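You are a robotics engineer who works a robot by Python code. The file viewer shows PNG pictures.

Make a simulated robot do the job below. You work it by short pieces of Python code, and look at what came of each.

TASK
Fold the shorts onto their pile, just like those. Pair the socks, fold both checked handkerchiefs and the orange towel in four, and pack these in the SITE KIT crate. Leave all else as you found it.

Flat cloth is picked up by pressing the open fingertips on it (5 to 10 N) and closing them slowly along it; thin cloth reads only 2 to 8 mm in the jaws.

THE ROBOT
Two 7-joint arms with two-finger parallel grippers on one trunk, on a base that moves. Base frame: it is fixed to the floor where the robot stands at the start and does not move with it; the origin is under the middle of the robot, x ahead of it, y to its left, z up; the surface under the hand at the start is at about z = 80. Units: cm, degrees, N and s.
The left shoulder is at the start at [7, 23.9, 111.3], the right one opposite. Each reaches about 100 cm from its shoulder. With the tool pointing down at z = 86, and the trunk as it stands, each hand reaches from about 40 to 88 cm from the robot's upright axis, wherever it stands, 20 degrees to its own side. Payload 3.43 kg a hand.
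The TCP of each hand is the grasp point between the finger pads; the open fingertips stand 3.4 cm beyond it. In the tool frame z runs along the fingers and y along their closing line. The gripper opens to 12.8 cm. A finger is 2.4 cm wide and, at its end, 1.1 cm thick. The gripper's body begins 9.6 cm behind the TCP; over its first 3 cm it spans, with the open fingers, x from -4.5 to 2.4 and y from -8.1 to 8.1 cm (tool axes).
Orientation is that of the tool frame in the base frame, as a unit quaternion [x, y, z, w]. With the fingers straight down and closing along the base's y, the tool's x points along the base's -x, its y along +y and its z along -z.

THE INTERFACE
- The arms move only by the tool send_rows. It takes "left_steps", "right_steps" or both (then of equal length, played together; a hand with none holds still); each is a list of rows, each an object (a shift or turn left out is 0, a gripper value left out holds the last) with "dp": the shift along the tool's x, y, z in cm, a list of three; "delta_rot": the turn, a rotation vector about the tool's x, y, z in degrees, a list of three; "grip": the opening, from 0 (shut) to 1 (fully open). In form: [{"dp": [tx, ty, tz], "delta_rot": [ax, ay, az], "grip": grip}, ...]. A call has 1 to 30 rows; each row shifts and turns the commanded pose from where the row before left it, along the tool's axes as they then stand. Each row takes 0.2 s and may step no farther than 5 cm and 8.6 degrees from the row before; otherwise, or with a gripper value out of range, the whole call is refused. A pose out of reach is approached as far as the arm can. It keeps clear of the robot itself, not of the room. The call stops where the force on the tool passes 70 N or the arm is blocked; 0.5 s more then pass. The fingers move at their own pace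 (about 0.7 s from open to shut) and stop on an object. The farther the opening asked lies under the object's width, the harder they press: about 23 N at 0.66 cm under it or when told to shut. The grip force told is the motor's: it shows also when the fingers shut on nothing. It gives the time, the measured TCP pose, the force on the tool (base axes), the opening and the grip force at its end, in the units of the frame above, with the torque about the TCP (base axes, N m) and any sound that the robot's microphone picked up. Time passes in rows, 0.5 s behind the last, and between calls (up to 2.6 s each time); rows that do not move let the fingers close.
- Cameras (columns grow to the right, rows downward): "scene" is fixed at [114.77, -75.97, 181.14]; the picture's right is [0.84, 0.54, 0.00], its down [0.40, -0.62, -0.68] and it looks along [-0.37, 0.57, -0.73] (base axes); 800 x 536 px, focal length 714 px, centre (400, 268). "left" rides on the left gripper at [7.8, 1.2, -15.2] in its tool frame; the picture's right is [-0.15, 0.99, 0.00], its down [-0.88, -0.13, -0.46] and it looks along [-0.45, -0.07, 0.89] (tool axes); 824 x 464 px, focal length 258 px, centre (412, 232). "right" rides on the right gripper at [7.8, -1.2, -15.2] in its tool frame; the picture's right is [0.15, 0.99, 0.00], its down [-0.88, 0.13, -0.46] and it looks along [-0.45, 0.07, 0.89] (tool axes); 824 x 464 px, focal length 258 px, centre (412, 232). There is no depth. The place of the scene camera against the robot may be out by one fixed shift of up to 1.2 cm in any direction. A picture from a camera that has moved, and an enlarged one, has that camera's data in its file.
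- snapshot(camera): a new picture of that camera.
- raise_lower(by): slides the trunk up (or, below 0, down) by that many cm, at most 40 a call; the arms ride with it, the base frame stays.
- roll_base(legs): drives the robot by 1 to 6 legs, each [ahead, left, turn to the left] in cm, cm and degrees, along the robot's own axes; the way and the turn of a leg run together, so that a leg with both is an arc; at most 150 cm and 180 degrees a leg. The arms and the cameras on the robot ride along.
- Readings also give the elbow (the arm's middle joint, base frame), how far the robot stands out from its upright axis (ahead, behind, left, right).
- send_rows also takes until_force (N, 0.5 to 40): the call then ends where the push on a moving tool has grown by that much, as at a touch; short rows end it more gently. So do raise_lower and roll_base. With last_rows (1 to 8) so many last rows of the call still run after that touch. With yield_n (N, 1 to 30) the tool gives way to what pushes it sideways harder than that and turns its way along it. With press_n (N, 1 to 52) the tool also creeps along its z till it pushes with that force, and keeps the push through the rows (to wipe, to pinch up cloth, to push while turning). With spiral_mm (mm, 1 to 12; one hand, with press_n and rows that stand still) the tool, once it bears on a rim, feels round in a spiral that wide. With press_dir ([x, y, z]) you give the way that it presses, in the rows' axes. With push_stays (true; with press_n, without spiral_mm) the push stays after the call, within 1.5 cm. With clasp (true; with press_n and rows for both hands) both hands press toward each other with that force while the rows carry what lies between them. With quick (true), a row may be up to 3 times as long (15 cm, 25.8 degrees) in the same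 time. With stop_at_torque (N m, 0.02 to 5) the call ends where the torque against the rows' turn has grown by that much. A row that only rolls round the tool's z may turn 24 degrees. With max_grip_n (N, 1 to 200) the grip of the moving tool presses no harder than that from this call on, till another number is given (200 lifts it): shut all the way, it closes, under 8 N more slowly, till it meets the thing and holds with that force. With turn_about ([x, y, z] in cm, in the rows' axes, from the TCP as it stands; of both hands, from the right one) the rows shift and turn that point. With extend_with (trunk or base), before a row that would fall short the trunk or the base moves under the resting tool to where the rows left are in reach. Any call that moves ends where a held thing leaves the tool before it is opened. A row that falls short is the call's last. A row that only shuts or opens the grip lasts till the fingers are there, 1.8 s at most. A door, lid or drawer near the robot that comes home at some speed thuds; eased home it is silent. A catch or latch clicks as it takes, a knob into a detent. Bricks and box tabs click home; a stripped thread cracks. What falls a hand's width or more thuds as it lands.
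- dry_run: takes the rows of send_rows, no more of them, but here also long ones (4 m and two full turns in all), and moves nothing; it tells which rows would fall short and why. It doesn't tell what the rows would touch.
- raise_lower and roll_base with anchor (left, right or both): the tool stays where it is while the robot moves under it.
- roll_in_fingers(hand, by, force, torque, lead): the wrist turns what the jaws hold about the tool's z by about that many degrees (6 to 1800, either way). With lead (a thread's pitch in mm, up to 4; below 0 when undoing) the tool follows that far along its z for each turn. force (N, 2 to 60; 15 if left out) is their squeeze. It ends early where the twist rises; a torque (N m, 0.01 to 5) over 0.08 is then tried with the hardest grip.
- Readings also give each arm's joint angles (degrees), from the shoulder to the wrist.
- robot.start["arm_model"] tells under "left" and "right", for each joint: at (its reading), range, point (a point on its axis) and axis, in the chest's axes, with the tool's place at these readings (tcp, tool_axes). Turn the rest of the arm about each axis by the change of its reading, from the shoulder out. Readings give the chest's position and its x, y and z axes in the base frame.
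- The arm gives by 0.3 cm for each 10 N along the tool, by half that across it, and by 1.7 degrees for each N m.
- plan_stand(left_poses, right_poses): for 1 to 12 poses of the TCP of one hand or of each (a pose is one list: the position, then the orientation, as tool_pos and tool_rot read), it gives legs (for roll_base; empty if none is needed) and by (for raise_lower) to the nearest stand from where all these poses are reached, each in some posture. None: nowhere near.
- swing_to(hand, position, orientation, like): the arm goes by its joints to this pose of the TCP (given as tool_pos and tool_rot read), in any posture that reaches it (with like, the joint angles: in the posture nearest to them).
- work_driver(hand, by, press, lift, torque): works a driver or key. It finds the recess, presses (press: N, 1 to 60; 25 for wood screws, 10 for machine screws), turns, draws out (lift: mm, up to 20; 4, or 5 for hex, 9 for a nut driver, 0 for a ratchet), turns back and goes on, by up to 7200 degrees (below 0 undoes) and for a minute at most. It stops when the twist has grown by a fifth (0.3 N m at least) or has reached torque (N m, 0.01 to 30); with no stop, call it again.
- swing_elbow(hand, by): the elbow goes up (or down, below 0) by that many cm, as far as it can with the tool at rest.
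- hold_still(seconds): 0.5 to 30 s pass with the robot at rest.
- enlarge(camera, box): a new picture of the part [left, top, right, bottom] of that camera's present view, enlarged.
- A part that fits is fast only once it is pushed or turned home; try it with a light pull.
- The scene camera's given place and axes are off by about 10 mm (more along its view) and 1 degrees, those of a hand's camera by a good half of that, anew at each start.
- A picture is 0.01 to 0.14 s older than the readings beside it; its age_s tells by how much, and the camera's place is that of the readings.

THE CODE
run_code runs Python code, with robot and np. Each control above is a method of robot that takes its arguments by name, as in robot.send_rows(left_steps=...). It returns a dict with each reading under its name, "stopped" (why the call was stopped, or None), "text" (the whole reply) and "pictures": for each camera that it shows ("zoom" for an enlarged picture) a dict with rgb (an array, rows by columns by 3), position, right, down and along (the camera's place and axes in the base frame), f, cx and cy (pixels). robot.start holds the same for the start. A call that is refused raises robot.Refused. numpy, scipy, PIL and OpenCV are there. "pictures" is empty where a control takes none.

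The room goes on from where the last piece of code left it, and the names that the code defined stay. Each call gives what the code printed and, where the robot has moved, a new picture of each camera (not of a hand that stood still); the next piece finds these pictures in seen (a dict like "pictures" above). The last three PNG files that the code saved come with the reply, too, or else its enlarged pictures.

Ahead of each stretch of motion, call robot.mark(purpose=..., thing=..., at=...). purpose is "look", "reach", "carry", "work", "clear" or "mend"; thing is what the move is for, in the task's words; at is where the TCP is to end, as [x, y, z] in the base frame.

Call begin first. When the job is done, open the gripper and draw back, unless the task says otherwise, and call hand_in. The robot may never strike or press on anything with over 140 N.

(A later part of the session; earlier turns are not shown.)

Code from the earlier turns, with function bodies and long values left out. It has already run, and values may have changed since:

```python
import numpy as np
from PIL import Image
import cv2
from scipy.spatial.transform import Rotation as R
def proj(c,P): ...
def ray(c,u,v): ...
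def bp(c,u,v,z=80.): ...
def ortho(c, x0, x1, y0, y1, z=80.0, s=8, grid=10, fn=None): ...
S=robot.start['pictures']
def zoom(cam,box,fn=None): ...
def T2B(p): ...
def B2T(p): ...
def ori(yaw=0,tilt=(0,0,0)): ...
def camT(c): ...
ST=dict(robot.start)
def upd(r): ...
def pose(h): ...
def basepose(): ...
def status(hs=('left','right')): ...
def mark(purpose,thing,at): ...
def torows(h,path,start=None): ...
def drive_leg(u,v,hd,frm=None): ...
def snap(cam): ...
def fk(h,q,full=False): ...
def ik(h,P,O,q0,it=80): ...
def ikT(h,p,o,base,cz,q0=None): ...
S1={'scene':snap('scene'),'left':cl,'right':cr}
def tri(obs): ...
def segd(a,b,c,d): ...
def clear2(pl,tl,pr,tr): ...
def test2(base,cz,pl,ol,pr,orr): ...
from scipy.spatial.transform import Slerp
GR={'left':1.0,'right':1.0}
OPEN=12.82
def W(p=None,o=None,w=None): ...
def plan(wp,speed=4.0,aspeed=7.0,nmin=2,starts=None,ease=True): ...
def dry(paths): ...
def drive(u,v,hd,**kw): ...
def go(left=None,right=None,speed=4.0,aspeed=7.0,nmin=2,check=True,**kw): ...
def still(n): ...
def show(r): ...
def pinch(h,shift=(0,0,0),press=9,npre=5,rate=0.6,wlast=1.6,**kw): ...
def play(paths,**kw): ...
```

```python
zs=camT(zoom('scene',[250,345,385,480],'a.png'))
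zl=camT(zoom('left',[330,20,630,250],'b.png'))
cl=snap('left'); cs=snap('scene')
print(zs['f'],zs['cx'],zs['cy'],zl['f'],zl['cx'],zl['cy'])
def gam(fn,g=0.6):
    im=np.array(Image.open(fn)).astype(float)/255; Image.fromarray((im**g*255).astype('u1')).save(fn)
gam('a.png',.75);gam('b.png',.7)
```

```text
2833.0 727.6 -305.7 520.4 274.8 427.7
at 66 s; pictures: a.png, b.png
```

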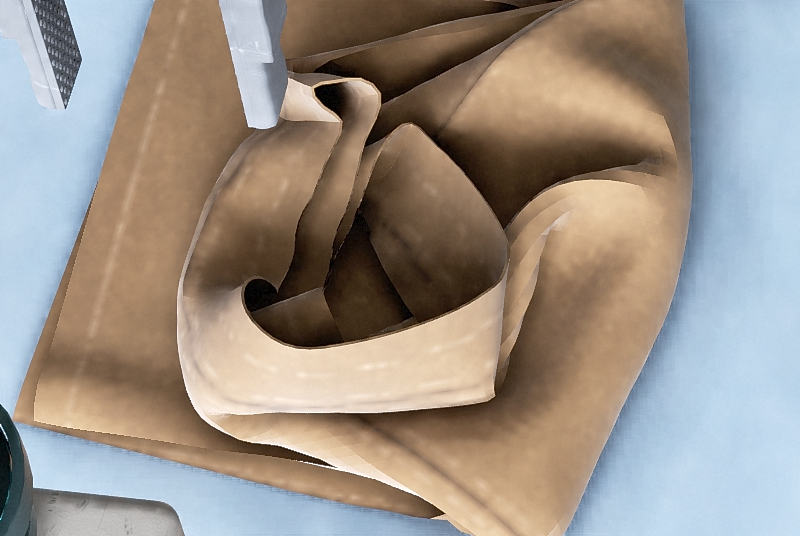

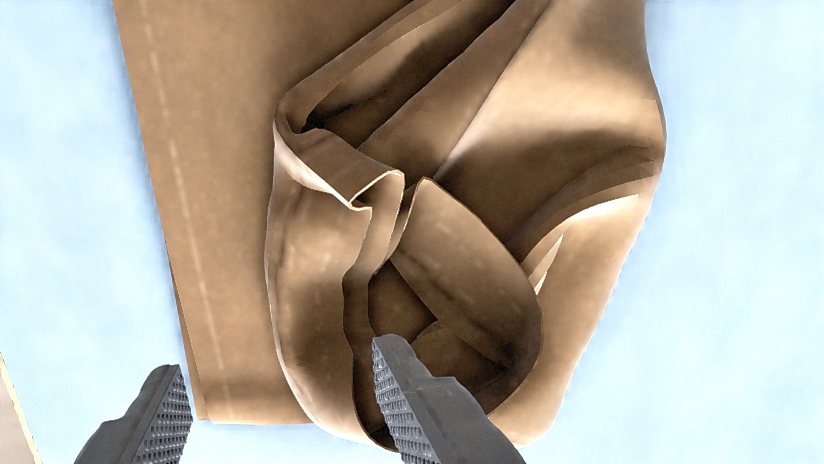

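```python
print('seamR',tri([(zs,313,88),(zl,351,203)]))
print('seamR2',tri([(zs,378,92),(zl,403,172)]))
print('seamL',tri([(zs,408,124),(zl,425,177)]))
print('hem in',tri([(zs,35,421),(zl,208,420)]))
def dens(pts,n=20):
    pts=np.array(pts,float); return np.vstack([np.linspace(pts[i],pts[i+1],n,endpoint=False) for i in range(len(pts)-1)]+[pts[-1:]])
def match(c1,p,c2,curve):
    D=dens(curve); res=[tri([(c1,*p),(c2,*q)]) for q in D]; e=np.array([r_[1][0] for r_ in res]); i=e.argmin(); return res[i][0],e[i]
P4l=[(425,177),(465,203),(500,240),(530,280),(541,315),(535,350),(515,385),(490,410)]
for p in [(440,150),(475,185),(500,225),(507,255),(495,285),(450,310),(400,330)]: print('P4',p,match(zs,p,zl,P4l))
P1l=[(368,207),(367,235),(355,262),(343,278),(343,320),(350,360),(353,400),(358,425),(372,443),(398,451)]
for p in [(341,125),(320,180),(298,225),(292,265),(278,290),(260,278),(243,295),(262,332),(310,348)]: print('P1',p,match(zs,p,zl,P1l))
print(zs['position'],zl['position'])
```

```text
seamR (array([ 47.37, -54.45,  87.28]), [0.99, 0.99])
seamR2 (array([ 49.8 , -53.67,  86.61]), [1.05, 1.05])
seamL (array([ 51.06, -54.13,  85.34]), [1.09, 1.09])
hem in (array([ 37.95, -67.06,  80.04]), [0.45, 0.45])
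P4 (440, 150) (array([ 53.41, -60.93,  93.19]), np.float64(0.01))
P4 (475, 185) (array([ 54.62, -61.07,  91.32]), np.float64(0.0))
P4 (500, 225) (array([ 55.55, -61.59,  89.58]), np.float64(0.01))
P4 (507, 255) (array([ 55.9 , -62.21,  88.58]), np.float64(0.02))
P4 (495, 285) (array([ 55.63, -63.33,  88.2 ]), np.float64(0.01))
P4 (450, 310) (array([ 54.28, -64.61,  88.31]), np.float64(0.1))
P4 (400, 330) (array([ 53.44, -65.11,  88.2 ]), np.float64(1.09))
P1 (341, 125) (array([ 48.08, -56.65,  87.45]), np.float64(0.0))
P1 (320, 180) (array([ 47.61, -58.66,  86.49]), np.float64(0.0))
P1 (298, 225) (array([ 47.59, -61.58,  87.83]), np.float64(0.0))
P1 (292, 265) (array([ 47.64, -62.96,  87.2 ]), np.float64(0.01))
P1 (278, 290) (array([ 47.65, -64.58,  88.1 ]), np.float64(0.05))
P1 (260, 278) (array([ 47.3 , -64.4 ,  88.65]), np.float64(0.36))
P1 (243, 295) (array([ 47.04, -64.8 ,  88.14]), np.float64(0.7))
P1 (262, 332) (array([ 47.47, -65.49,  86.64]), np.float64(0.42))
P1 (310, 348) (array([ 48.1 , -63.97,  82.86]), np.float64(0.01))
[  71.91063537 -117.35610048  181.14      ] [ 45.02660709 -51.82463076 112.15      ]
at 66 s; pictures: none, as the robot has not moved
```

```python
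def tips(p,o,w):
    "pad corners at the fingertips: [(finger sign, x sign)]"
    return np.array([p+o.apply([sx*1.2,sy*w/2,3.4]) for sy in (-1,1) for sx in (-1,1)])
def drawpts(c,P,fn=None,box=None,k=1,col=(255,0,0)):
    im=np.ascontiguousarray(c['rgb']); uv,_=proj(c,P)
    if box is not None:
        im=im[box[1]:box[3],box[0]:box[2]]; uv=uv-box[:2]
    im=cv2.resize(im,None,fx=k,fy=k,interpolation=cv2.INTER_CUBIC); uv=uv*k
    for a in uv: cv2.circle(im,(int(round(a[0]-.5)),int(round(a[1]-.5))),2,col,-1)
    if fn: Image.fromarray(im).save(fn)
    return im
p,o=pose('left'); tp=tips(p,o,ST['left_opening'])
z1=camT(zoom('scene',[190,310,320,397]))
print(tp.round(2),proj(z1,tp)[0].round(1))
drawpts(z1,tp,'a.png')
z2=camT(zoom('left',[330,170,510,271])); print(proj(z2,tp)[0].round(1)); drawpts(z2,tp,'b.png')
p,o=pose('right'); tp=tips(p,o,ST['right_opening'])
z3=camT(zoom('right',[330,170,510,271])); print(proj(z3,tp)[0].round(1)); drawpts(z3,tp,'c.png')
```

```text
[[ 40.53 -60.78  93.56]
 [ 40.53 -58.38  93.56]
 [ 47.48 -60.76  93.6 ]
 [ 47.48 -58.36  93.6 ]] [[320.4 371.7]
 [348.4 290.5]
 [603.3 403.5]
 [627.1 321.3]]
[[189.5 282.4]
 [158.5 156.2]
 [583.3 230.5]
 [573.7  98.3]]
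[[164.5 231.4]
 [174.4  98.9]
 [559.1 284.3]
 [590.3 157.9]]
at 66 s; pictures: a.png, b.png, c.png
```

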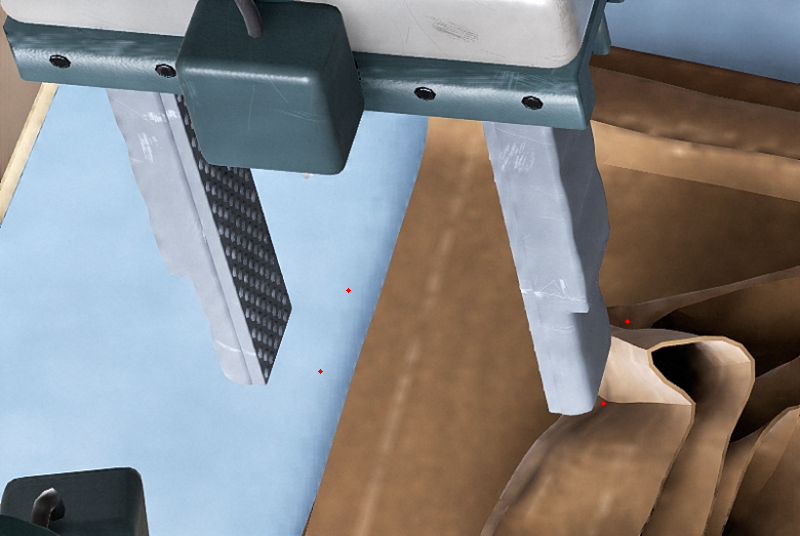

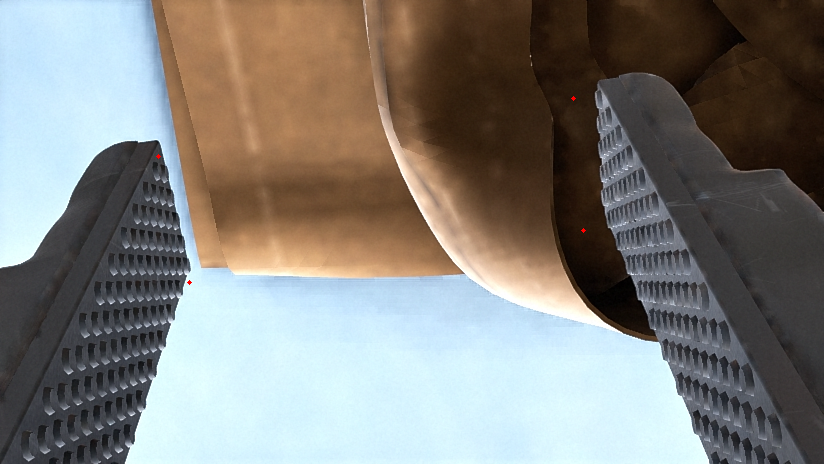

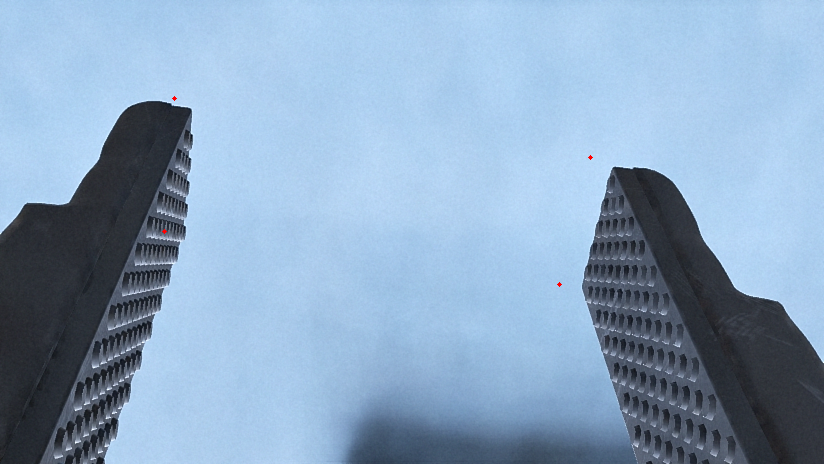

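```python
from scipy.optimize import least_squares
def corr(c,x):
    M=np.stack([c['right'],c['down'],c['along']],1); U_,_,Vt=np.linalg.svd(M); M=U_@Vt
    d=dict(c); d['position']=c['position']+M@x[:3]; M=M@R.from_rotvec(np.radians(x[3:])).as_matrix()
    d['right'],d['down'],d['along']=M[:,0],M[:,1],M[:,2]; return d
FIX=[]  # (camname, cam, uv, P known, sigma px)
p,o=pose('left'); tpl=tips(p,o,ST['left_opening']); p,o=pose('right'); tpr=tips(p,o,ST['right_opening'])
FIX+=[('scene',z1,(267,385),tpl[0],3),('scene',z1,(291,308),tpl[1],3),('scene',z1,(549,413),tpl[2],4)]
FIX+=[('left',z2,(189,268),tpl[0],4),('left',z2,(158,141),tpl[1],4),('left',z2,(604,214),tpl[2],5),('left',z2,(598,80),tpl[3],4)]
FIX+=[('right',z3,(185,238),tpr[0],4),('right',z3,(191,108),tpr[1],4),('right',z3,(583,288),tpr[2],4),('right',z3,(613,168),tpr[3],4)]
views=[('left',camT(S['left'])),('right',camT(S['right'])),('left',S1['left']),('right',S1['right'])]
ref=S1['scene']
def feat(im):
    f=im.astype('f4'); g=f.mean(2); return np.dstack([(f[...,0]-f[...,2])/(g+30)*60,cv2.GaussianBlur(g,(0,0),1)*.3]).astype('f4')
s=10; x0,x1,y0,y1=20,100,-110,60
Oref=ortho(ref,x0,x1,y0,y1,z=80.3,s=s,grid=0)
gr=cv2.cvtColor(Oref,cv2.COLOR_RGB2GRAY); msk=np.zeros_like(gr)
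def px(u,v): return int(round((y1-v)*s)),int(round((x1-u)*s))
for (ua,ub,va,vb) in [(26,57,-8,53),(34,39,-75,-36),(52,57,-73,-67),(56,92,-40,24)]:
    a=px(ub,vb);b=px(ua,va); msk[a[1]:b[1],a[0]:b[0]]=255
pts=cv2.goodFeaturesToTrack(gr,200,0.03,25,mask=msk,blockSize=11)[:,0]
TR=[]
Ov=[ortho(c,x0,x1,y0,y1,z=80.3,s=s,grid=0) for _,c in views]; Fr=feat(Oref); Fv=[feat(a) for a in Ov]
for cx_,cy_ in pts.astype(int):
    hw=20; sr=28
    if min(cx_,cy_)<hw+sr or cx_>gr.shape[1]-hw-sr-1 or cy_>gr.shape[0]-hw-sr-1: continue
    P=np.array([x1-cy_/s,y1-cx_/s,80.3]); obs=[('scene',ref,proj(ref,P)[0])]
    T_=Fr[cy_-hw:cy_+hw+1,cx_-hw:cx_+hw+1]
    for (nm,c),F_,O_ in zip(views,Fv,Ov):
        res=cv2.matchTemplate(F_[cy_-hw-sr:cy_+hw+sr+1,cx_-hw-sr:cx_+hw+sr+1],T_,cv2.TM_CCOEFF_NORMED); _,mx,_,loc=cv2.minMaxLoc(res)
        if mx>.9 and 0<loc[0]<2*sr and 0<loc[1]<2*sr:
            Q=P+np.array([-(loc[1]-sr)/s,-(loc[0]-sr)/s,0]); uv=proj(c,Q)[0]
            if 8<uv[0]<816 and 8<uv[1]<400: obs.append((nm,c,uv))
    if len(obs)>1: TR.append((P,obs))
print(len(TR),[sum(any(o[1] is c for o in t[1]) for t in TR) for _,c in views])
NM=['scene','left','right']
def resid(x):
    X={n:x[6*i:6*i+6] for i,n in enumerate(NM)}; out=[X['scene']/[1,1,1.5,1,1,1],X['left']/.5,X['right']/.5]; cc={}
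    def C(n,c):
        if id(c) not in cc: cc[id(c)]=corr(c,X[n])
        return cc[id(c)]
    for n,c,uv,P,sg in FIX: out.append((proj(C(n,c),P)[0]-uv)/sg)
    for i,(P,obs) in enumerate(TR):
        Q=x[18+3*i:21+3*i]; out.append([(Q[2]-80.35)/.3])
        for n,c,uv in obs: out.append((proj(C(n,c),Q)[0]-uv)/1.2)
    return np.concatenate(out)
sol=least_squares(resid,np.r_[np.zeros(18),np.concatenate([t[0] for t in TR])],loss='soft_l1')
CAL={n:sol.x[6*i:6*i+6] for i,n in enumerate(NM)}; print({n:v.round(2) for n,v in CAL.items()}); rr=resid(sol.x); print(rr[18:40].round(1),np.median(np.abs(rr)),np.abs(rr).max())
```

```text
80 [45, 42, 38, 32]
{'scene': array([ 1.46,  0.09, -2.36,  0.19,  0.29,  0.9 ]), 'left': array([-0.21,  0.35,  0.29,  0.33, -0.02, -0.33]), 'right': array([-0.22, -0.2 , -0.5 , -0.4 , -0.16,  0.2 ])}
[ 0.2  0.3  1.2 -0.6 -0.9 -0.2  2.6  0.   2.8 -0.6 -0.9  0.6 -1.7  0.5
  0.1 -0.4  1.1 -0.1 -3.2 -0.4 -3.  -1.1] 0.20019265029709743 29.436790629456198
at 66 s; pictures: none, as the robot has not moved
```

```python
x=sol.x; TR2=[]
for i,(P,obs) in enumerate(TR):
    Q=x[18+3*i:21+3*i]
    ob=[o_ for o_ in obs if np.linalg.norm(proj(corr(o_[1],CAL[o_[0]]),Q)[0]-o_[2])<2.0]
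    if len(ob)>1: TR2.append((Q,ob))
TR=TR2; FIX=[(n,c,uv,P,sg*(2 if n!='scene' else 1)) for n,c,uv,P,sg in FIX]
sol=least_squares(resid,np.r_[x[:18],np.concatenate([t[0] for t in TR])],loss='soft_l1')
CAL={n:sol.x[6*i:6*i+6] for i,n in enumerate(NM)}; print({n:v.round(2) for n,v in CAL.items()}); rr=resid(sol.x); print(rr[18:40].round(1),np.median(np.abs(rr)),np.abs(rr).max(),len(TR))
def snap(cam): return corr(camT(robot.snapshot(camera=cam)['pictures'][cam]),CAL[cam])
def zoom(cam,box,fn=None,g=None):
    z=robot.enlarge(camera=cam,box=[int(b) for b in box])['pictures']['zoom']
    if fn: Image.fromarray(z['rgb'] if g is None else ((z['rgb']/255.)**g*255).astype('u1')).save(fn)
    return corr(camT(z),CAL[cam])
zs=corr(zs,CAL['scene']); zl=corr(zl,CAL['left'])
print('seamR',tri([(zs,313,88),(zl,351,203)]))
print('seamR2',tri([(zs,378,92),(zl,403,172)]))
print('seamL',tri([(zs,408,124),(zl,425,177)]))
print('hem in',tri([(zs,35,421),(zl,208,420)]))
for p in [(440,150),(475,185),(500,225),(507,255),(495,285),(450,310)]: print('P4',p,match(zs,p,zl,P4l))
for p in [(341,125),(320,180),(298,225),(292,265),(278,290),(260,278),(243,295),(262,332),(310,348)]: print('P1',p,match(zs,p,zl,P1l))
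ortho(snap('scene'),30,72,-80,-34,z=86,s=16,grid=5,fn='a.png');ortho(snap('left'),30,72,-80,-34,z=86,s=16,grid=5,fn='b.png')
```

```text
{'scene': array([ 1.18,  0.02, -2.54,  0.17,  0.46,  0.89]), 'left': array([-0.13,  0.32,  0.34,  0.22, -0.08, -0.33]), 'right': array([-0.19, -0.24, -0.56, -0.57, -0.26,  0.15])}
[ 0.3  0.4  1.1 -0.5 -0.9 -0.1  0.8 -0.1  0.9 -0.4 -0.7  0.3 -1.2  0.1
  0.2 -0.4  0.7 -0.2 -1.6 -0.4 -1.5 -0.7] 0.1108780813610603 3.8417409889952125 64
seamR (array([ 47.94, -54.3 ,  87.09]), [0.05, 0.05])
seamR2 (array([ 50.42, -53.46,  86.08]), [0.1, 0.1])
seamL (array([ 51.7 , -53.92,  84.69]), [0.16, 0.16])
hem in (array([ 38.46, -66.93,  80.43]), [0.16, 0.16])
P4 (440, 150) (array([ 52.95, -54.53,  83.77]), np.float64(0.0))
P4 (475, 185) (array([ 54.73, -56.12,  83.88]), np.float64(0.0))
P4 (500, 225) (array([ 55.8 , -56.88,  82.23]), np.float64(0.0))
P4 (507, 255) (array([ 55.65, -55.78,  78.13]), np.float64(0.0))
P4 (495, 285) (array([ 56.85, -62.29,  86.65]), np.float64(0.01))
P4 (450, 310) (array([ 55.48, -64.04,  87.45]), np.float64(0.01))
P1 (341, 125) (array([ 48.98, -54.83,  85.34]), np.float64(0.0))
P1 (320, 180) (array([ 48.49, -56.99,  84.46]), np.float64(0.01))
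P1 (298, 225) (array([ 47.76, -58.48,  83.27]), np.float64(0.0))
P1 (292, 265) (array([ 47.74, -59.93,  82.53]), np.float64(0.01))
P1 (278, 290) (array([ 47.69, -61.68,  83.47]), np.float64(0.0))
P1 (260, 278) (array([ 48.63, -65.11,  90.18]), np.float64(0.0))
P1 (243, 295) (array([ 47.46, -64.42,  87.58]), np.float64(0.0))
P1 (262, 332) (array([ 47.71, -64.06,  84.27]), np.float64(0.0))
P1 (310, 348) (array([ 48.21, -61.01,  77.87]), np.float64(0.0))
at 66 s; pictures: a.png, b.png
```

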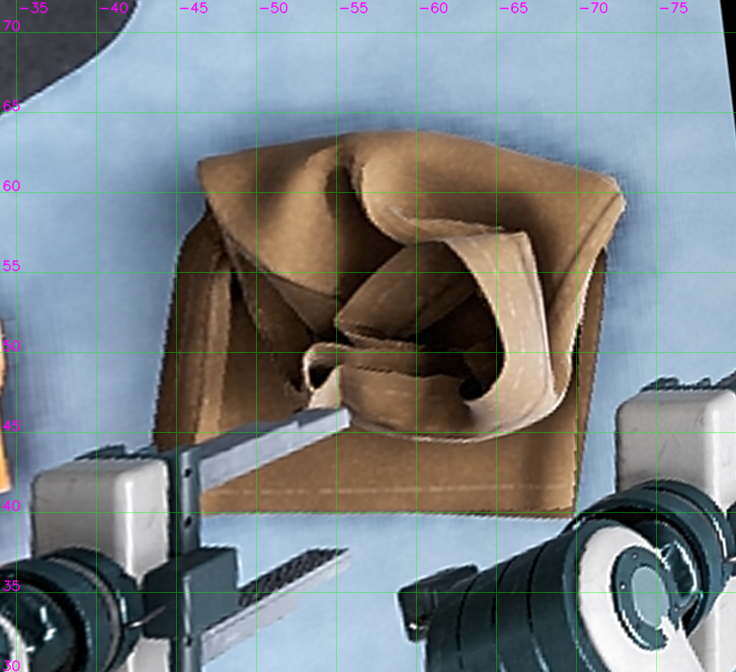

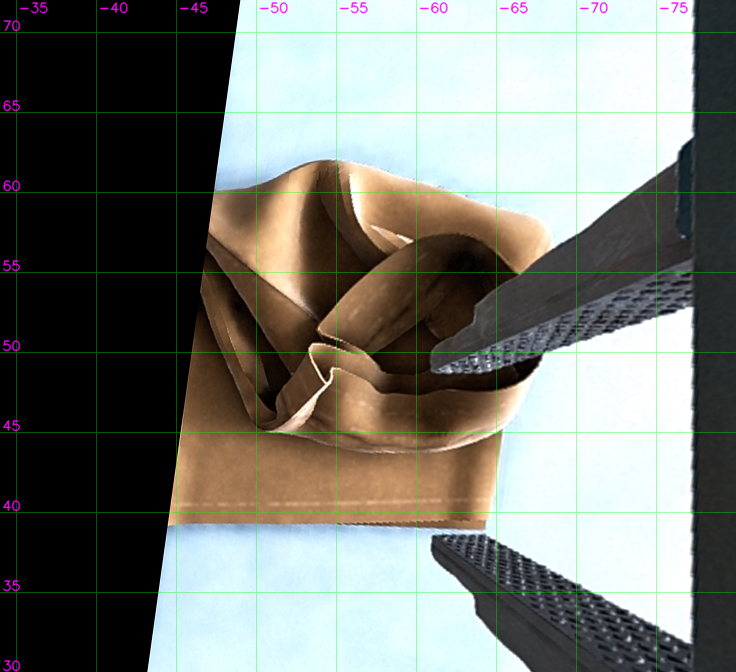

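```python
def tcp(tip,o): return np.asarray(tip,float)-3.4*o.apply([0,0,1])
def Wt(tip,o,w=None): return W(tcp(tip,o),o,w)
def tip(h):
    p,o=pose(h); return p+3.4*o.apply([0,0,1])
oL=ori(-90,(-20,15,0)); oR=ori(0,(20,0,0))
tL=np.array([50.9,-54.4,84.0]); tR=np.array([51.5,-67,85.2])
mark('mend','shorts',tcp(tL,oL))
go(left=[Wt(tL-7.5*oL.apply([0,0,1]),oL,8.5)],right=[Wt(tR-7*oR.apply([0,0,1]),oR,7)])
status()
zl=zoom('left',[290,110,570,290],'a.png',.75);zr=zoom('right',[290,110,570,290],'b.png',.75)
def both_tips(h,t,o,w): return np.array([np.asarray(t)+o.apply([sx*1.2,sy*w/2,0]) for sy in (-1,1) for sx in (-1,1)])
drawpts(zl,both_tips('left',tL,oL,8.5),'a.png');drawpts(zr,both_tips('right',tR,oR,7),'b.png');gam('a.png',.7);gam('b.png',.7)
```

```text
left p [ 53.74 -50.64  93.91] z [-0.26 -0.34 -0.9 ] y [ 0.96 -0.05 -0.26] open 8.46 gf 0.0 F [1.  0.1 0.5] q [61.2, 63.9, -74.7, 128.7, 84.5, -66.4, 10.5] elb [ 64.  -9. 117.]
right p [ 51.49 -70.45  94.95] z [-0.    0.34 -0.94] y [0.   0.94 0.34] open 6.95 gf 0.1 F [-0.4 -0.1  1. ] q [74.0, 14.5, -80.6, 88.9, -89.0, 84.1, -147.5] elb [ 21. -94. 115.]
base [  4.6 -38.5 -40. ] chest z 126.52 t 69.9 stopped None
at 70 s; pictures: scene, right, left, a.png, b.png
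```

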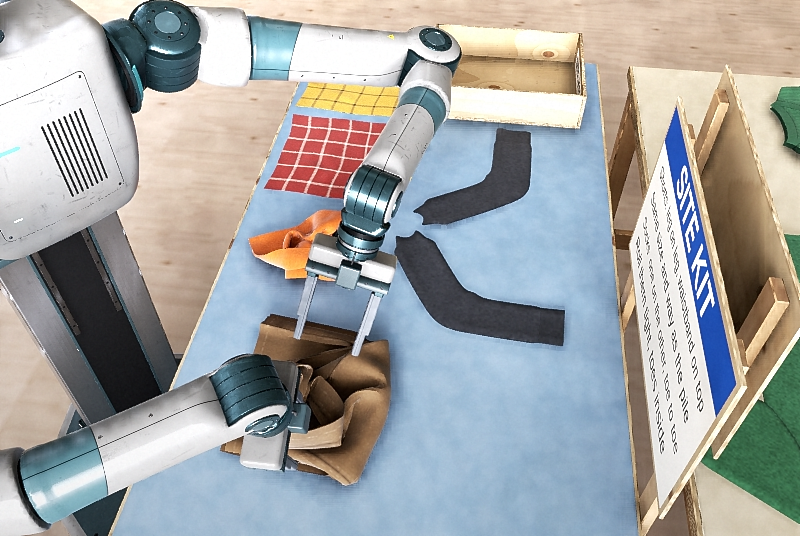

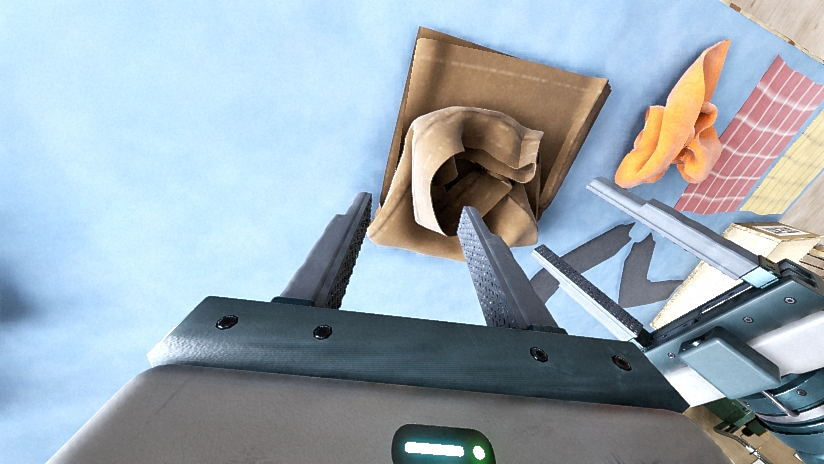

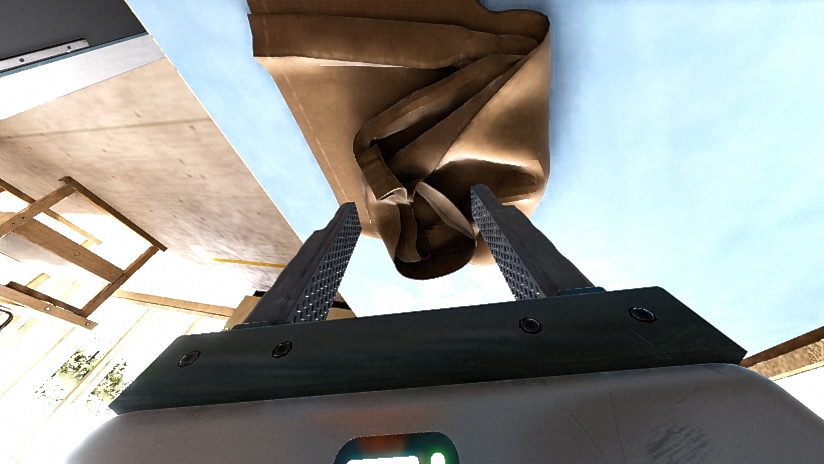

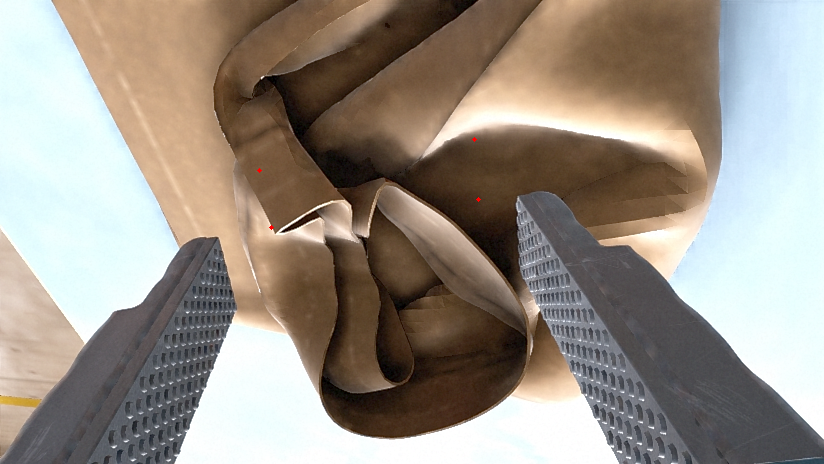

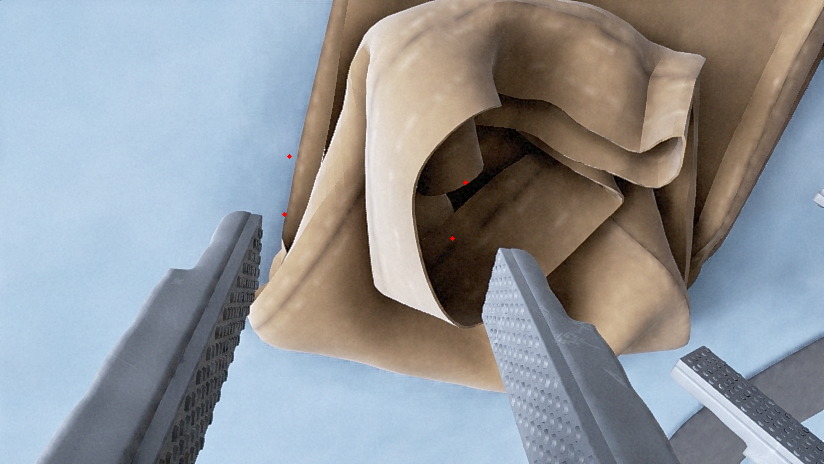

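```python
print('seamR',tri([(zl,277,233),(zr,680,137)]),'seamR2',tri([(zl,347,202),(zr,665,186)]),'seamL',tri([(zl,387,183),(zr,622,200)]))
hp=[(478,125),(483,150),(482,168),(465,186),(440,194),(420,194)]
for p in [(380,290),(400,325),(412,355),(410,375),(395,386),(380,365),(378,335)]: print('hairpin',p,match(zl,p,zr,hp))
ring=[(500,105),(470,118),(440,145),(418,180),(414,215),(420,260),(435,300),(455,324),(480,324)]
for p in [(322,385),(325,415),(350,432),(390,437),(440,428),(490,408),(520,380)]: print('ring',p,match(zl,p,zr,ring))
z5=zoom('right',[400,130,520,220],'a.png',.55); z6=zoom('left',[370,190,490,290],'b.png',.55)
```

```text
seamR (array([ 47.83, -54.29,  87.03]), [0.05, 0.05]) seamR2 (array([ 50.41, -53.41,  86.23]), [0.26, 0.26]) seamL (array([ 51.62, -53.9 ,  84.5 ]), [0.16, 0.16])
hairpin (380, 290) (array([ 49.98, -61.25,  83.24]), np.float64(0.0))
hairpin (400, 325) (array([ 51.01, -62.43,  84.4 ]), np.float64(0.0))
hairpin (412, 355) (array([ 51.4 , -64.32,  84.71]), np.float64(0.0))
hairpin (410, 375) (array([ 51.25, -65.08,  85.37]), np.float64(0.06))
hairpin (395, 386) (array([ 50.8 , -64.67,  86.41]), np.float64(0.0))
hairpin (380, 365) (array([ 50.22, -63.32,  86.2 ]), np.float64(0.01))
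hairpin (378, 335) (array([ 50.09, -62.35,  85.16]), np.float64(0.0))
ring (322, 385) (array([ 47.39, -63.96,  87.15]), np.float64(0.0))
ring (325, 415) (array([ 47.53, -65.12,  88.1 ]), np.float64(0.0))
ring (350, 432) (array([ 48.62, -66.21,  88.27]), np.float64(0.0))
ring (390, 437) (array([ 50.56, -66.59,  88.12]), np.float64(0.01))
ring (440, 428) (array([ 53.1 , -65.77,  87.88]), np.float64(0.01))
ring (490, 408) (array([ 55.52, -64.04,  87.7 ]), np.float64(0.0))
ring (520, 380) (array([ 56.71, -62.93,  86.81]), np.float64(0.1))
at 70 s; pictures: a.png, b.png
```

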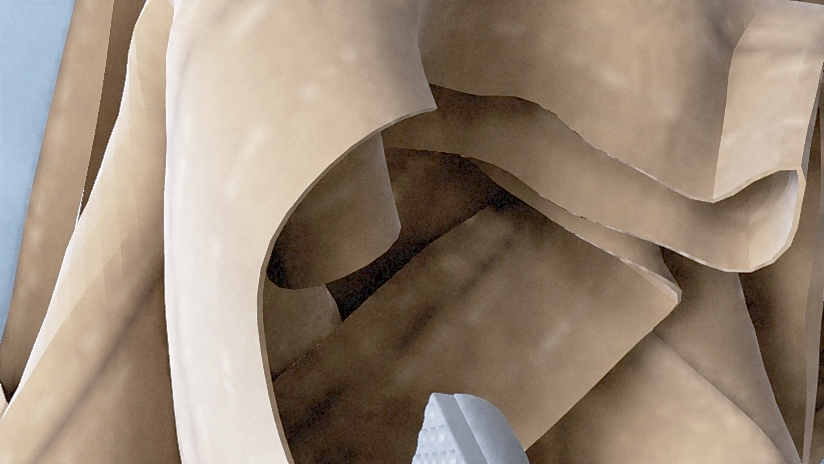

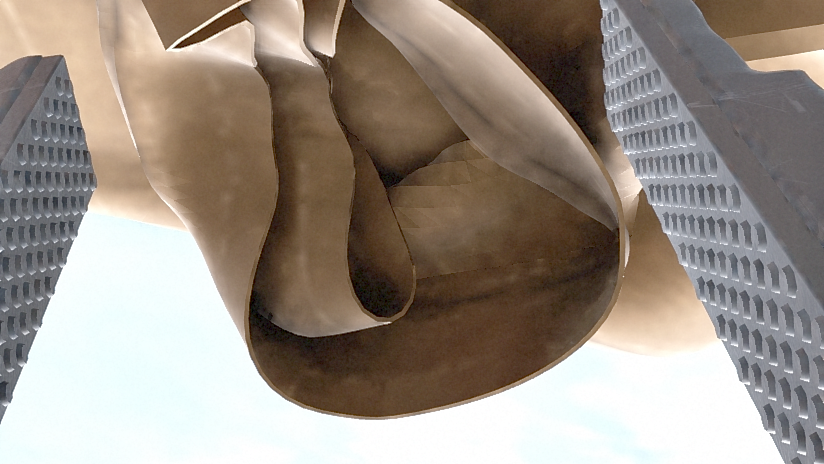

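```python
oR=ori(0,(13,0,0)); tL=np.array([50.4,-54.4,84.1]); tR=np.array([50.0,-65.0,85.0])
go(left=[Wt(tL-3*oL.apply([0,0,1]),oL,9.5),Wt(tL,oL,9.5)],right=[Wt(tR+[0,-.3,3.5],oR,7),Wt(tR,oR,7)],speed=2)
status()
zl=zoom('left',[290,110,570,290],'a.png',.6);zr=zoom('right',[290,110,570,290],'b.png',.7)
```

```text
left p [ 51.3  -53.15  87.12] z [-0.25 -0.34 -0.91] y [ 0.97 -0.05 -0.25] open 9.36 gf 0.0 F [1.3 0.7 1.3] q [56.1, 57.9, -79.6, 125.9, 73.9, -61.9, 14.3] elb [ 64. -12. 113.]
right p [ 49.95 -65.8   88.29] z [ 0.    0.23 -0.97] y [-0.01  0.97  0.23] open 6.95 gf 0.0 F [-0.5 -0.2  0.6] q [70.7, 10.8, -87.5, 93.2, -99.4, 81.0, -138.9] elb [ 22. -91. 113.]
base [  4.6 -38.5 -40. ] chest z 126.57 t 71.8 stopped None
at 72 s; pictures: scene, right, left, a.png, b.png
```

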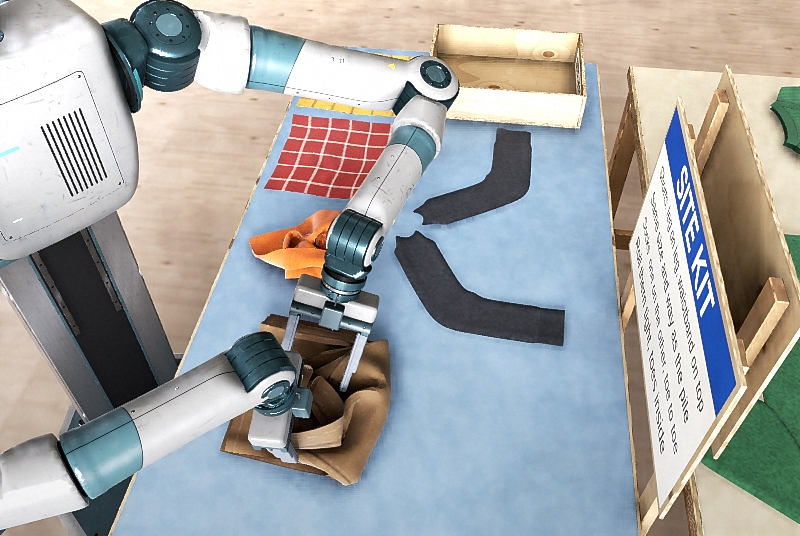

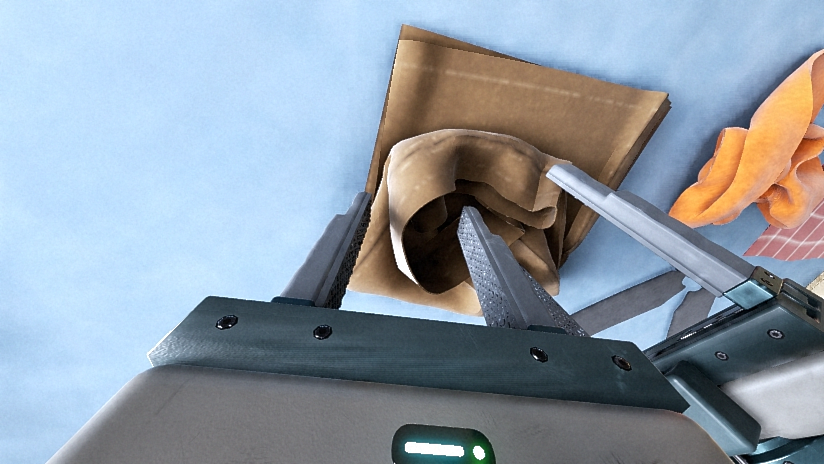

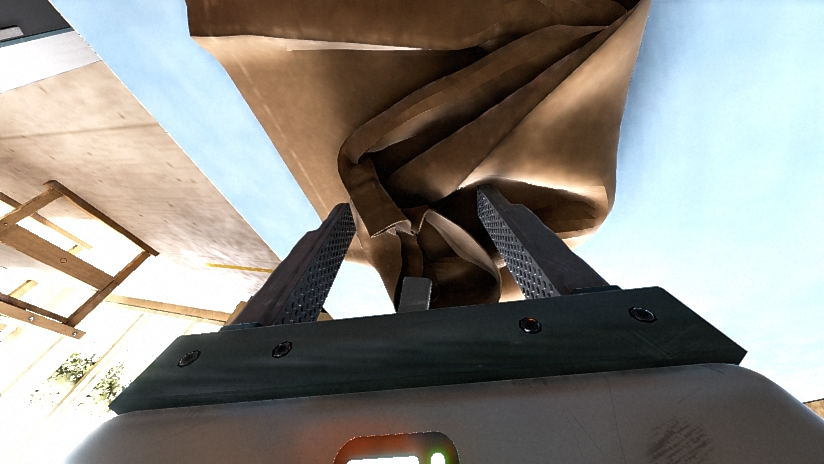

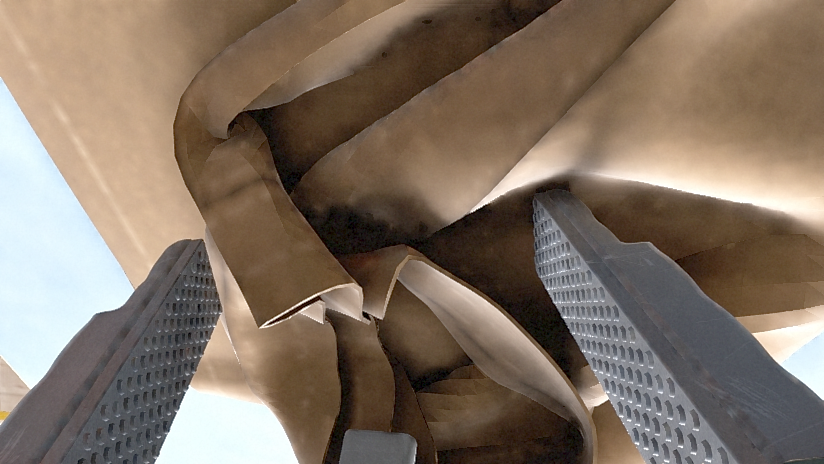

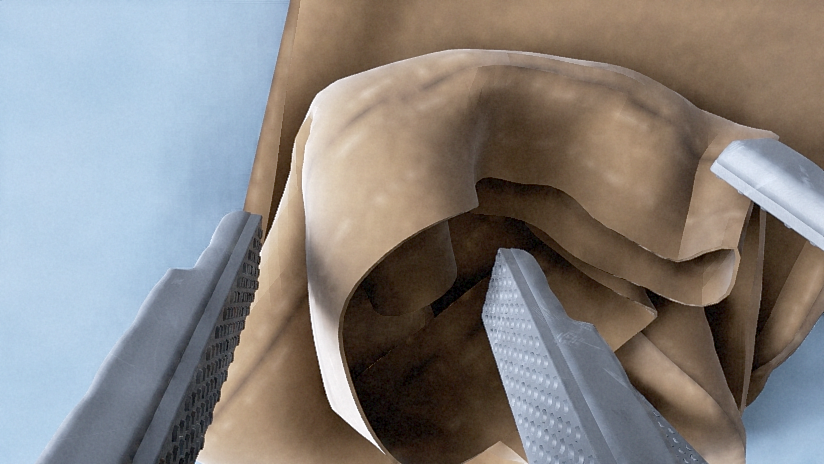

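```python
def close_move(targets,n=9,wlast=1.7,**kw):
    "targets: {hand:(tcp,ori)}; closes the fingers while moving there"
    paths={}
    for h,(q,oq) in targets.items():
        p,o=pose(h); q=p if q is None else np.asarray(q,float); oq=o if oq is None else oq; w0=GR[h]*OPEN; sl=Slerp([0,1],R.concatenate([o,oq]))
        paths[h]=[(p+(q-p)*(i+1)/n,sl((i+1)/n),(w0+(wlast-w0)*(i+1)/n)/OPEN) for i in range(n)]+[(q,oq,0.)]*2
    return play(paths,**kw)
close_move({'left':(tcp([51,-54.4,83.0],oL),oL),'right':(tcp([49.8,-66.6,83.8],oR),oR)})
status()
zl=zoom('left',[290,110,570,290],'a.png',.6);zr=zoom('right',[290,110,570,290],'b.png',.7)
```

```text
left p [ 51.88 -53.29  86.12] z [-0.25 -0.33 -0.91] y [ 0.97 -0.04 -0.25] open 0.5 gf 14.1 F [-0.1  0.5  0.9] q [55.5, 57.5, -79.8, 124.1, 73.7, -61.6, 13.5] elb [ 64. -12. 112.]
right p [ 49.81 -67.35  87.1 ] z [-0.    0.23 -0.97] y [0.   0.97 0.23] open 0.43 gf 23.0 F [0.  0.5 0.6] q [70.0, 11.9, -87.7, 91.9, -99.4, 80.4, -140.9] elb [ 22. -92. 112.]
base [  4.6 -38.5 -40. ] chest z 126.57 t 74.8 stopped None
at 75 s; pictures: scene, right, left, a.png, b.png
```

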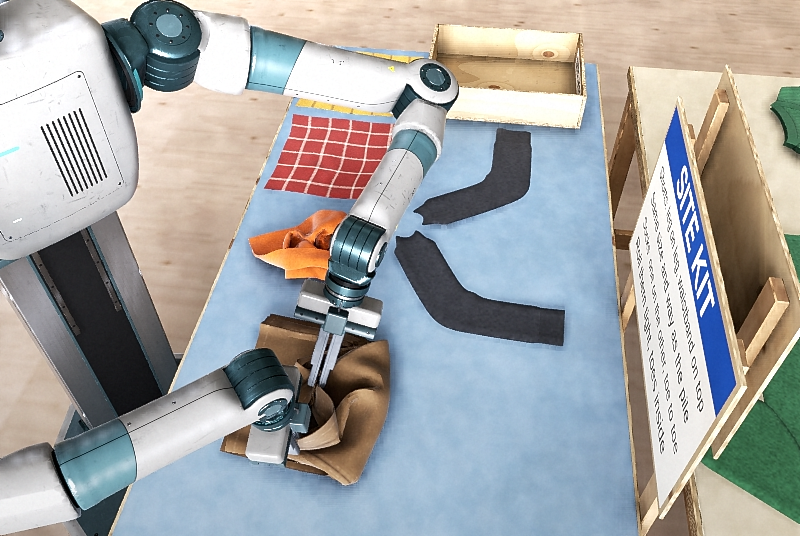

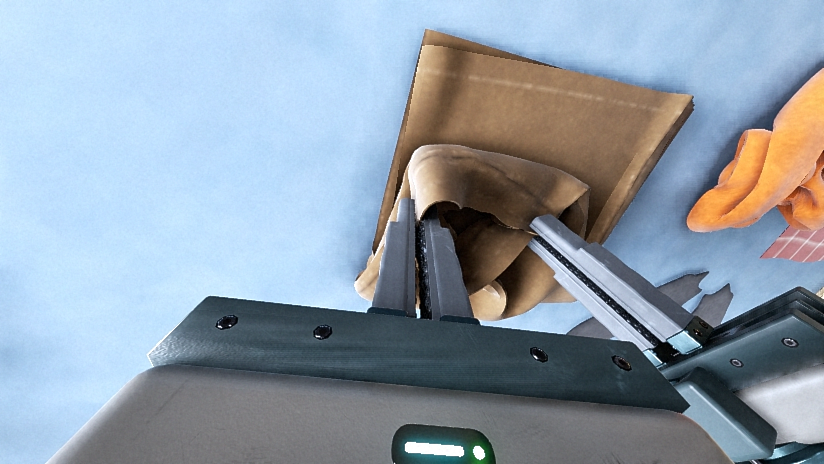

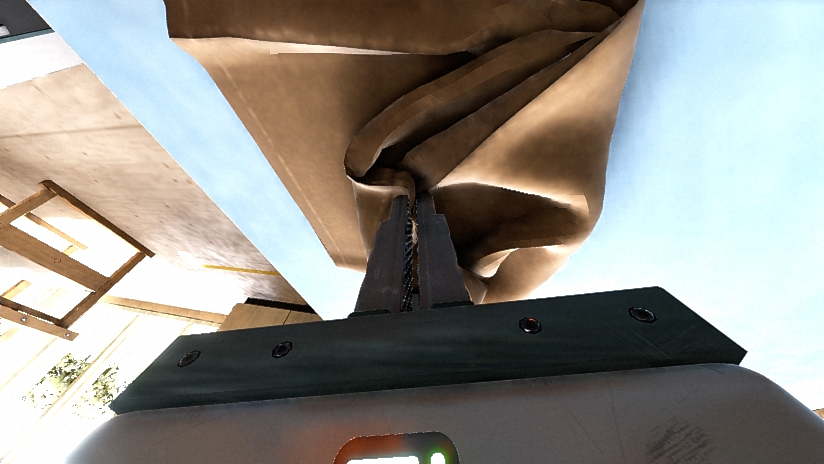

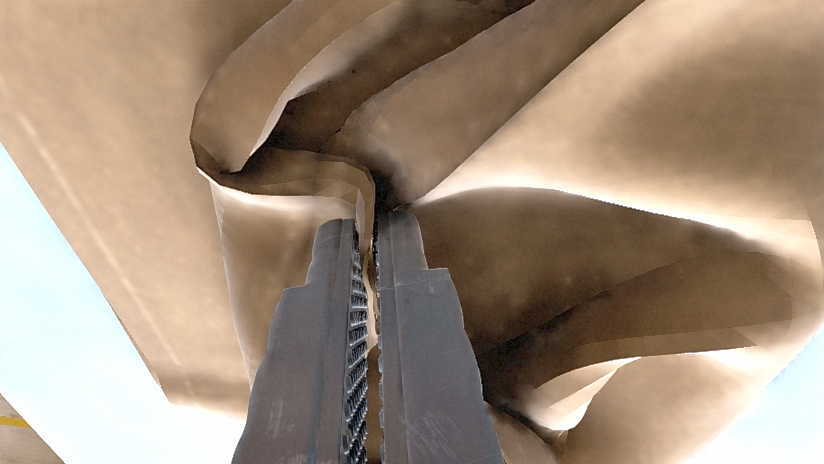

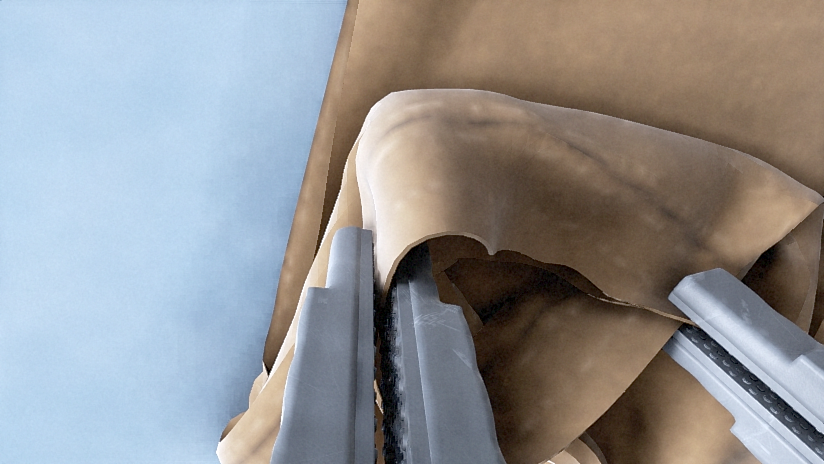

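```python
oL2=ori(-90,(-15,0,0)); oR2=ori(0,(13,0,0))
go(left=[Wt([51,-53.3,90],ori(-90,(-18,8,0))),Wt([52.5,-52.3,98.5],oL2)],right=[Wt([50.3,-67.5,90.5],oR2),Wt([52.5,-68.5,98.5],oR2)],speed=2.5)
status()
zl=zoom('left',[260,40,570,290],'a.png',.6);zr=zoom('right',[290,90,620,290],'b.png',.7);zs=zoom('scene',[210,280,450,500],'c.png',.8)
```

```text
left p [ 52.45 -51.64 101.82] z [ 0.   -0.28 -0.96] y [1. 0. 0.] open 0.5 gf 14.1 F [  1.6 -11.1   0.7] q [73.8, 57.3, -74.1, 140.4, 77.3, -84.2, 31.2] elb [ 66. -15. 120.]
right p [ 52.44 -68.73 101.82] z [ 0.01  0.24 -0.97] y [0.   0.97 0.24] open 0.47 gf 23.0 F [ 0.6 12.9  0. ] q [81.4, 11.0, -80.3, 91.3, -88.2, 89.1, -140.1] elb [ 24. -93. 121.]
base [  4.6 -38.5 -40. ] chest z 126.51 t 77.0 stopped None
at 78 s; pictures: scene, right, left, a.png, b.png, c.png
```

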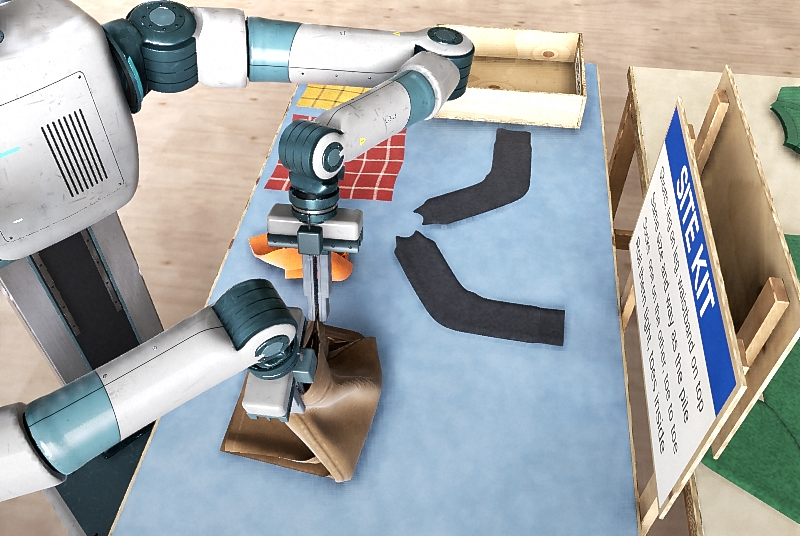

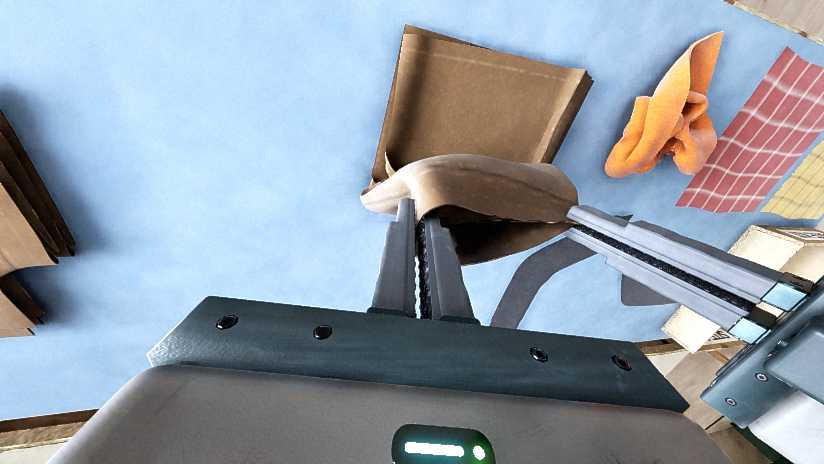

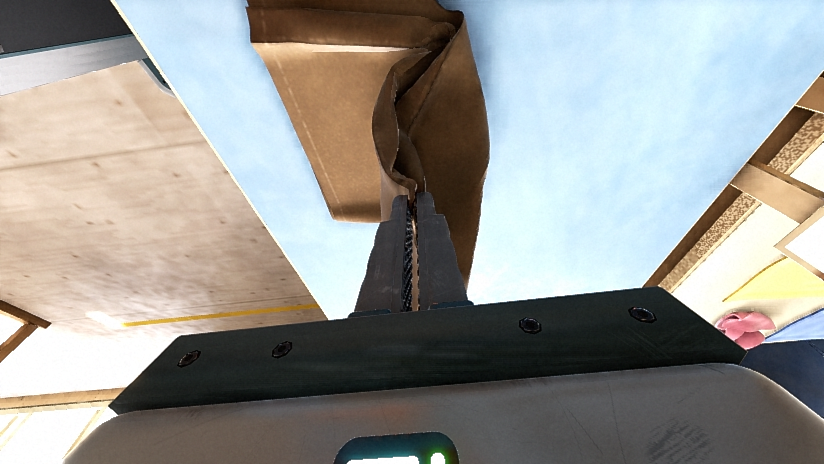

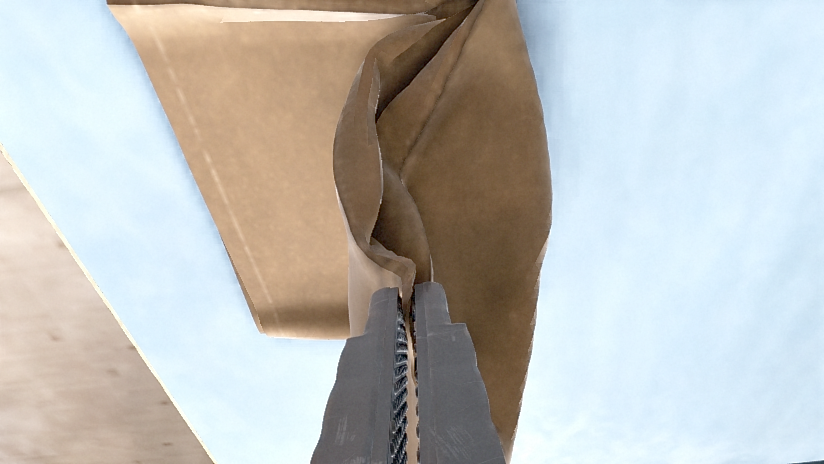

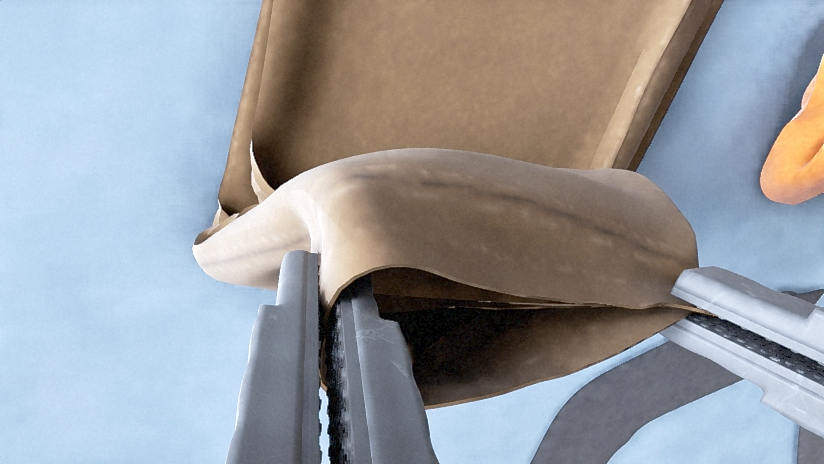

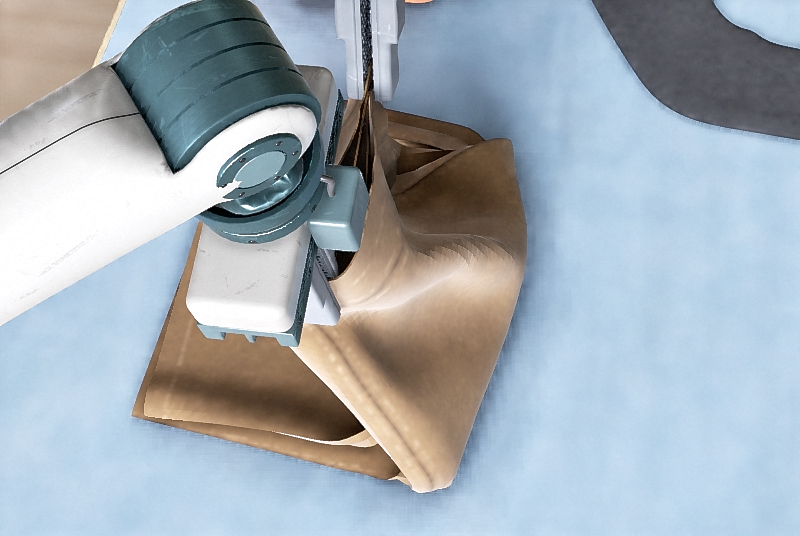

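```python
go(left=[Wt([52.5,-52.7,98.3],oL2)],right=[Wt([52.5,-67.9,98.3],oR2)],speed=2)
drive(-12,-52,-15,anchor='both'); status()
oL3=ori(-90,(0,0,0)); 
def rot(*vs):
    r_=R.identity()
    for v in vs: r_=R.from_rotvec(np.radians(v))*r_
    return r_
oL3=rot((-15,0,0),(0,-45,0))*ori(-90); oR3=rot((13,0,0),(0,-45,0))*ori(0)
oLm=rot((-15,0,0),(0,-25,0))*ori(-90); oRm=rot((13,0,0),(0,-25,0))*ori(0)
pp=plan({'left':[Wt([46,-52.2,93],oLm),Wt([41.3,-51.8,85.2],oL3)],'right':[Wt([46,-67.5,93],oRm),Wt([41.3,-67.2,85.2],oR3)]},speed=2.5,aspeed=5)
print(dry(pp))
```

```text
left p [ 52.59 -51.22 101.62] z [-0.   -0.25 -0.97] y [ 1.    0.01 -0.  ] open 0.5 gf 14.0 F [ 1.6 -6.7  0.9] q [77.7, 41.6, -74.9, 103.3, 86.3, -84.4, -15.1] elb [ 40. -14. 120.]
right p [ 52.74 -68.11 101.66] z [-0.    0.23 -0.97] y [-0.01  0.97  0.23] open 0.43 gf 23.0 F [ 0.1  9.9 -0.3] q [82.2, 15.8, -79.3, 79.4, -90.5, 87.0, -132.2] elb [ 27. -96. 122.]
base [-12.  -52.8 -14.6] chest z 126.58 t 83.4 stopped None
right hand would fall short: row 11 (row 11: joint 5 at its end (1 is at the shoulder); short by 0.7 cm and 1.0 degrees; another posture of the arm reaches the last pose; with extend_with the robot looks for a place from which the rows are in reach)
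at 83 s; pictures: scene, right, left
```

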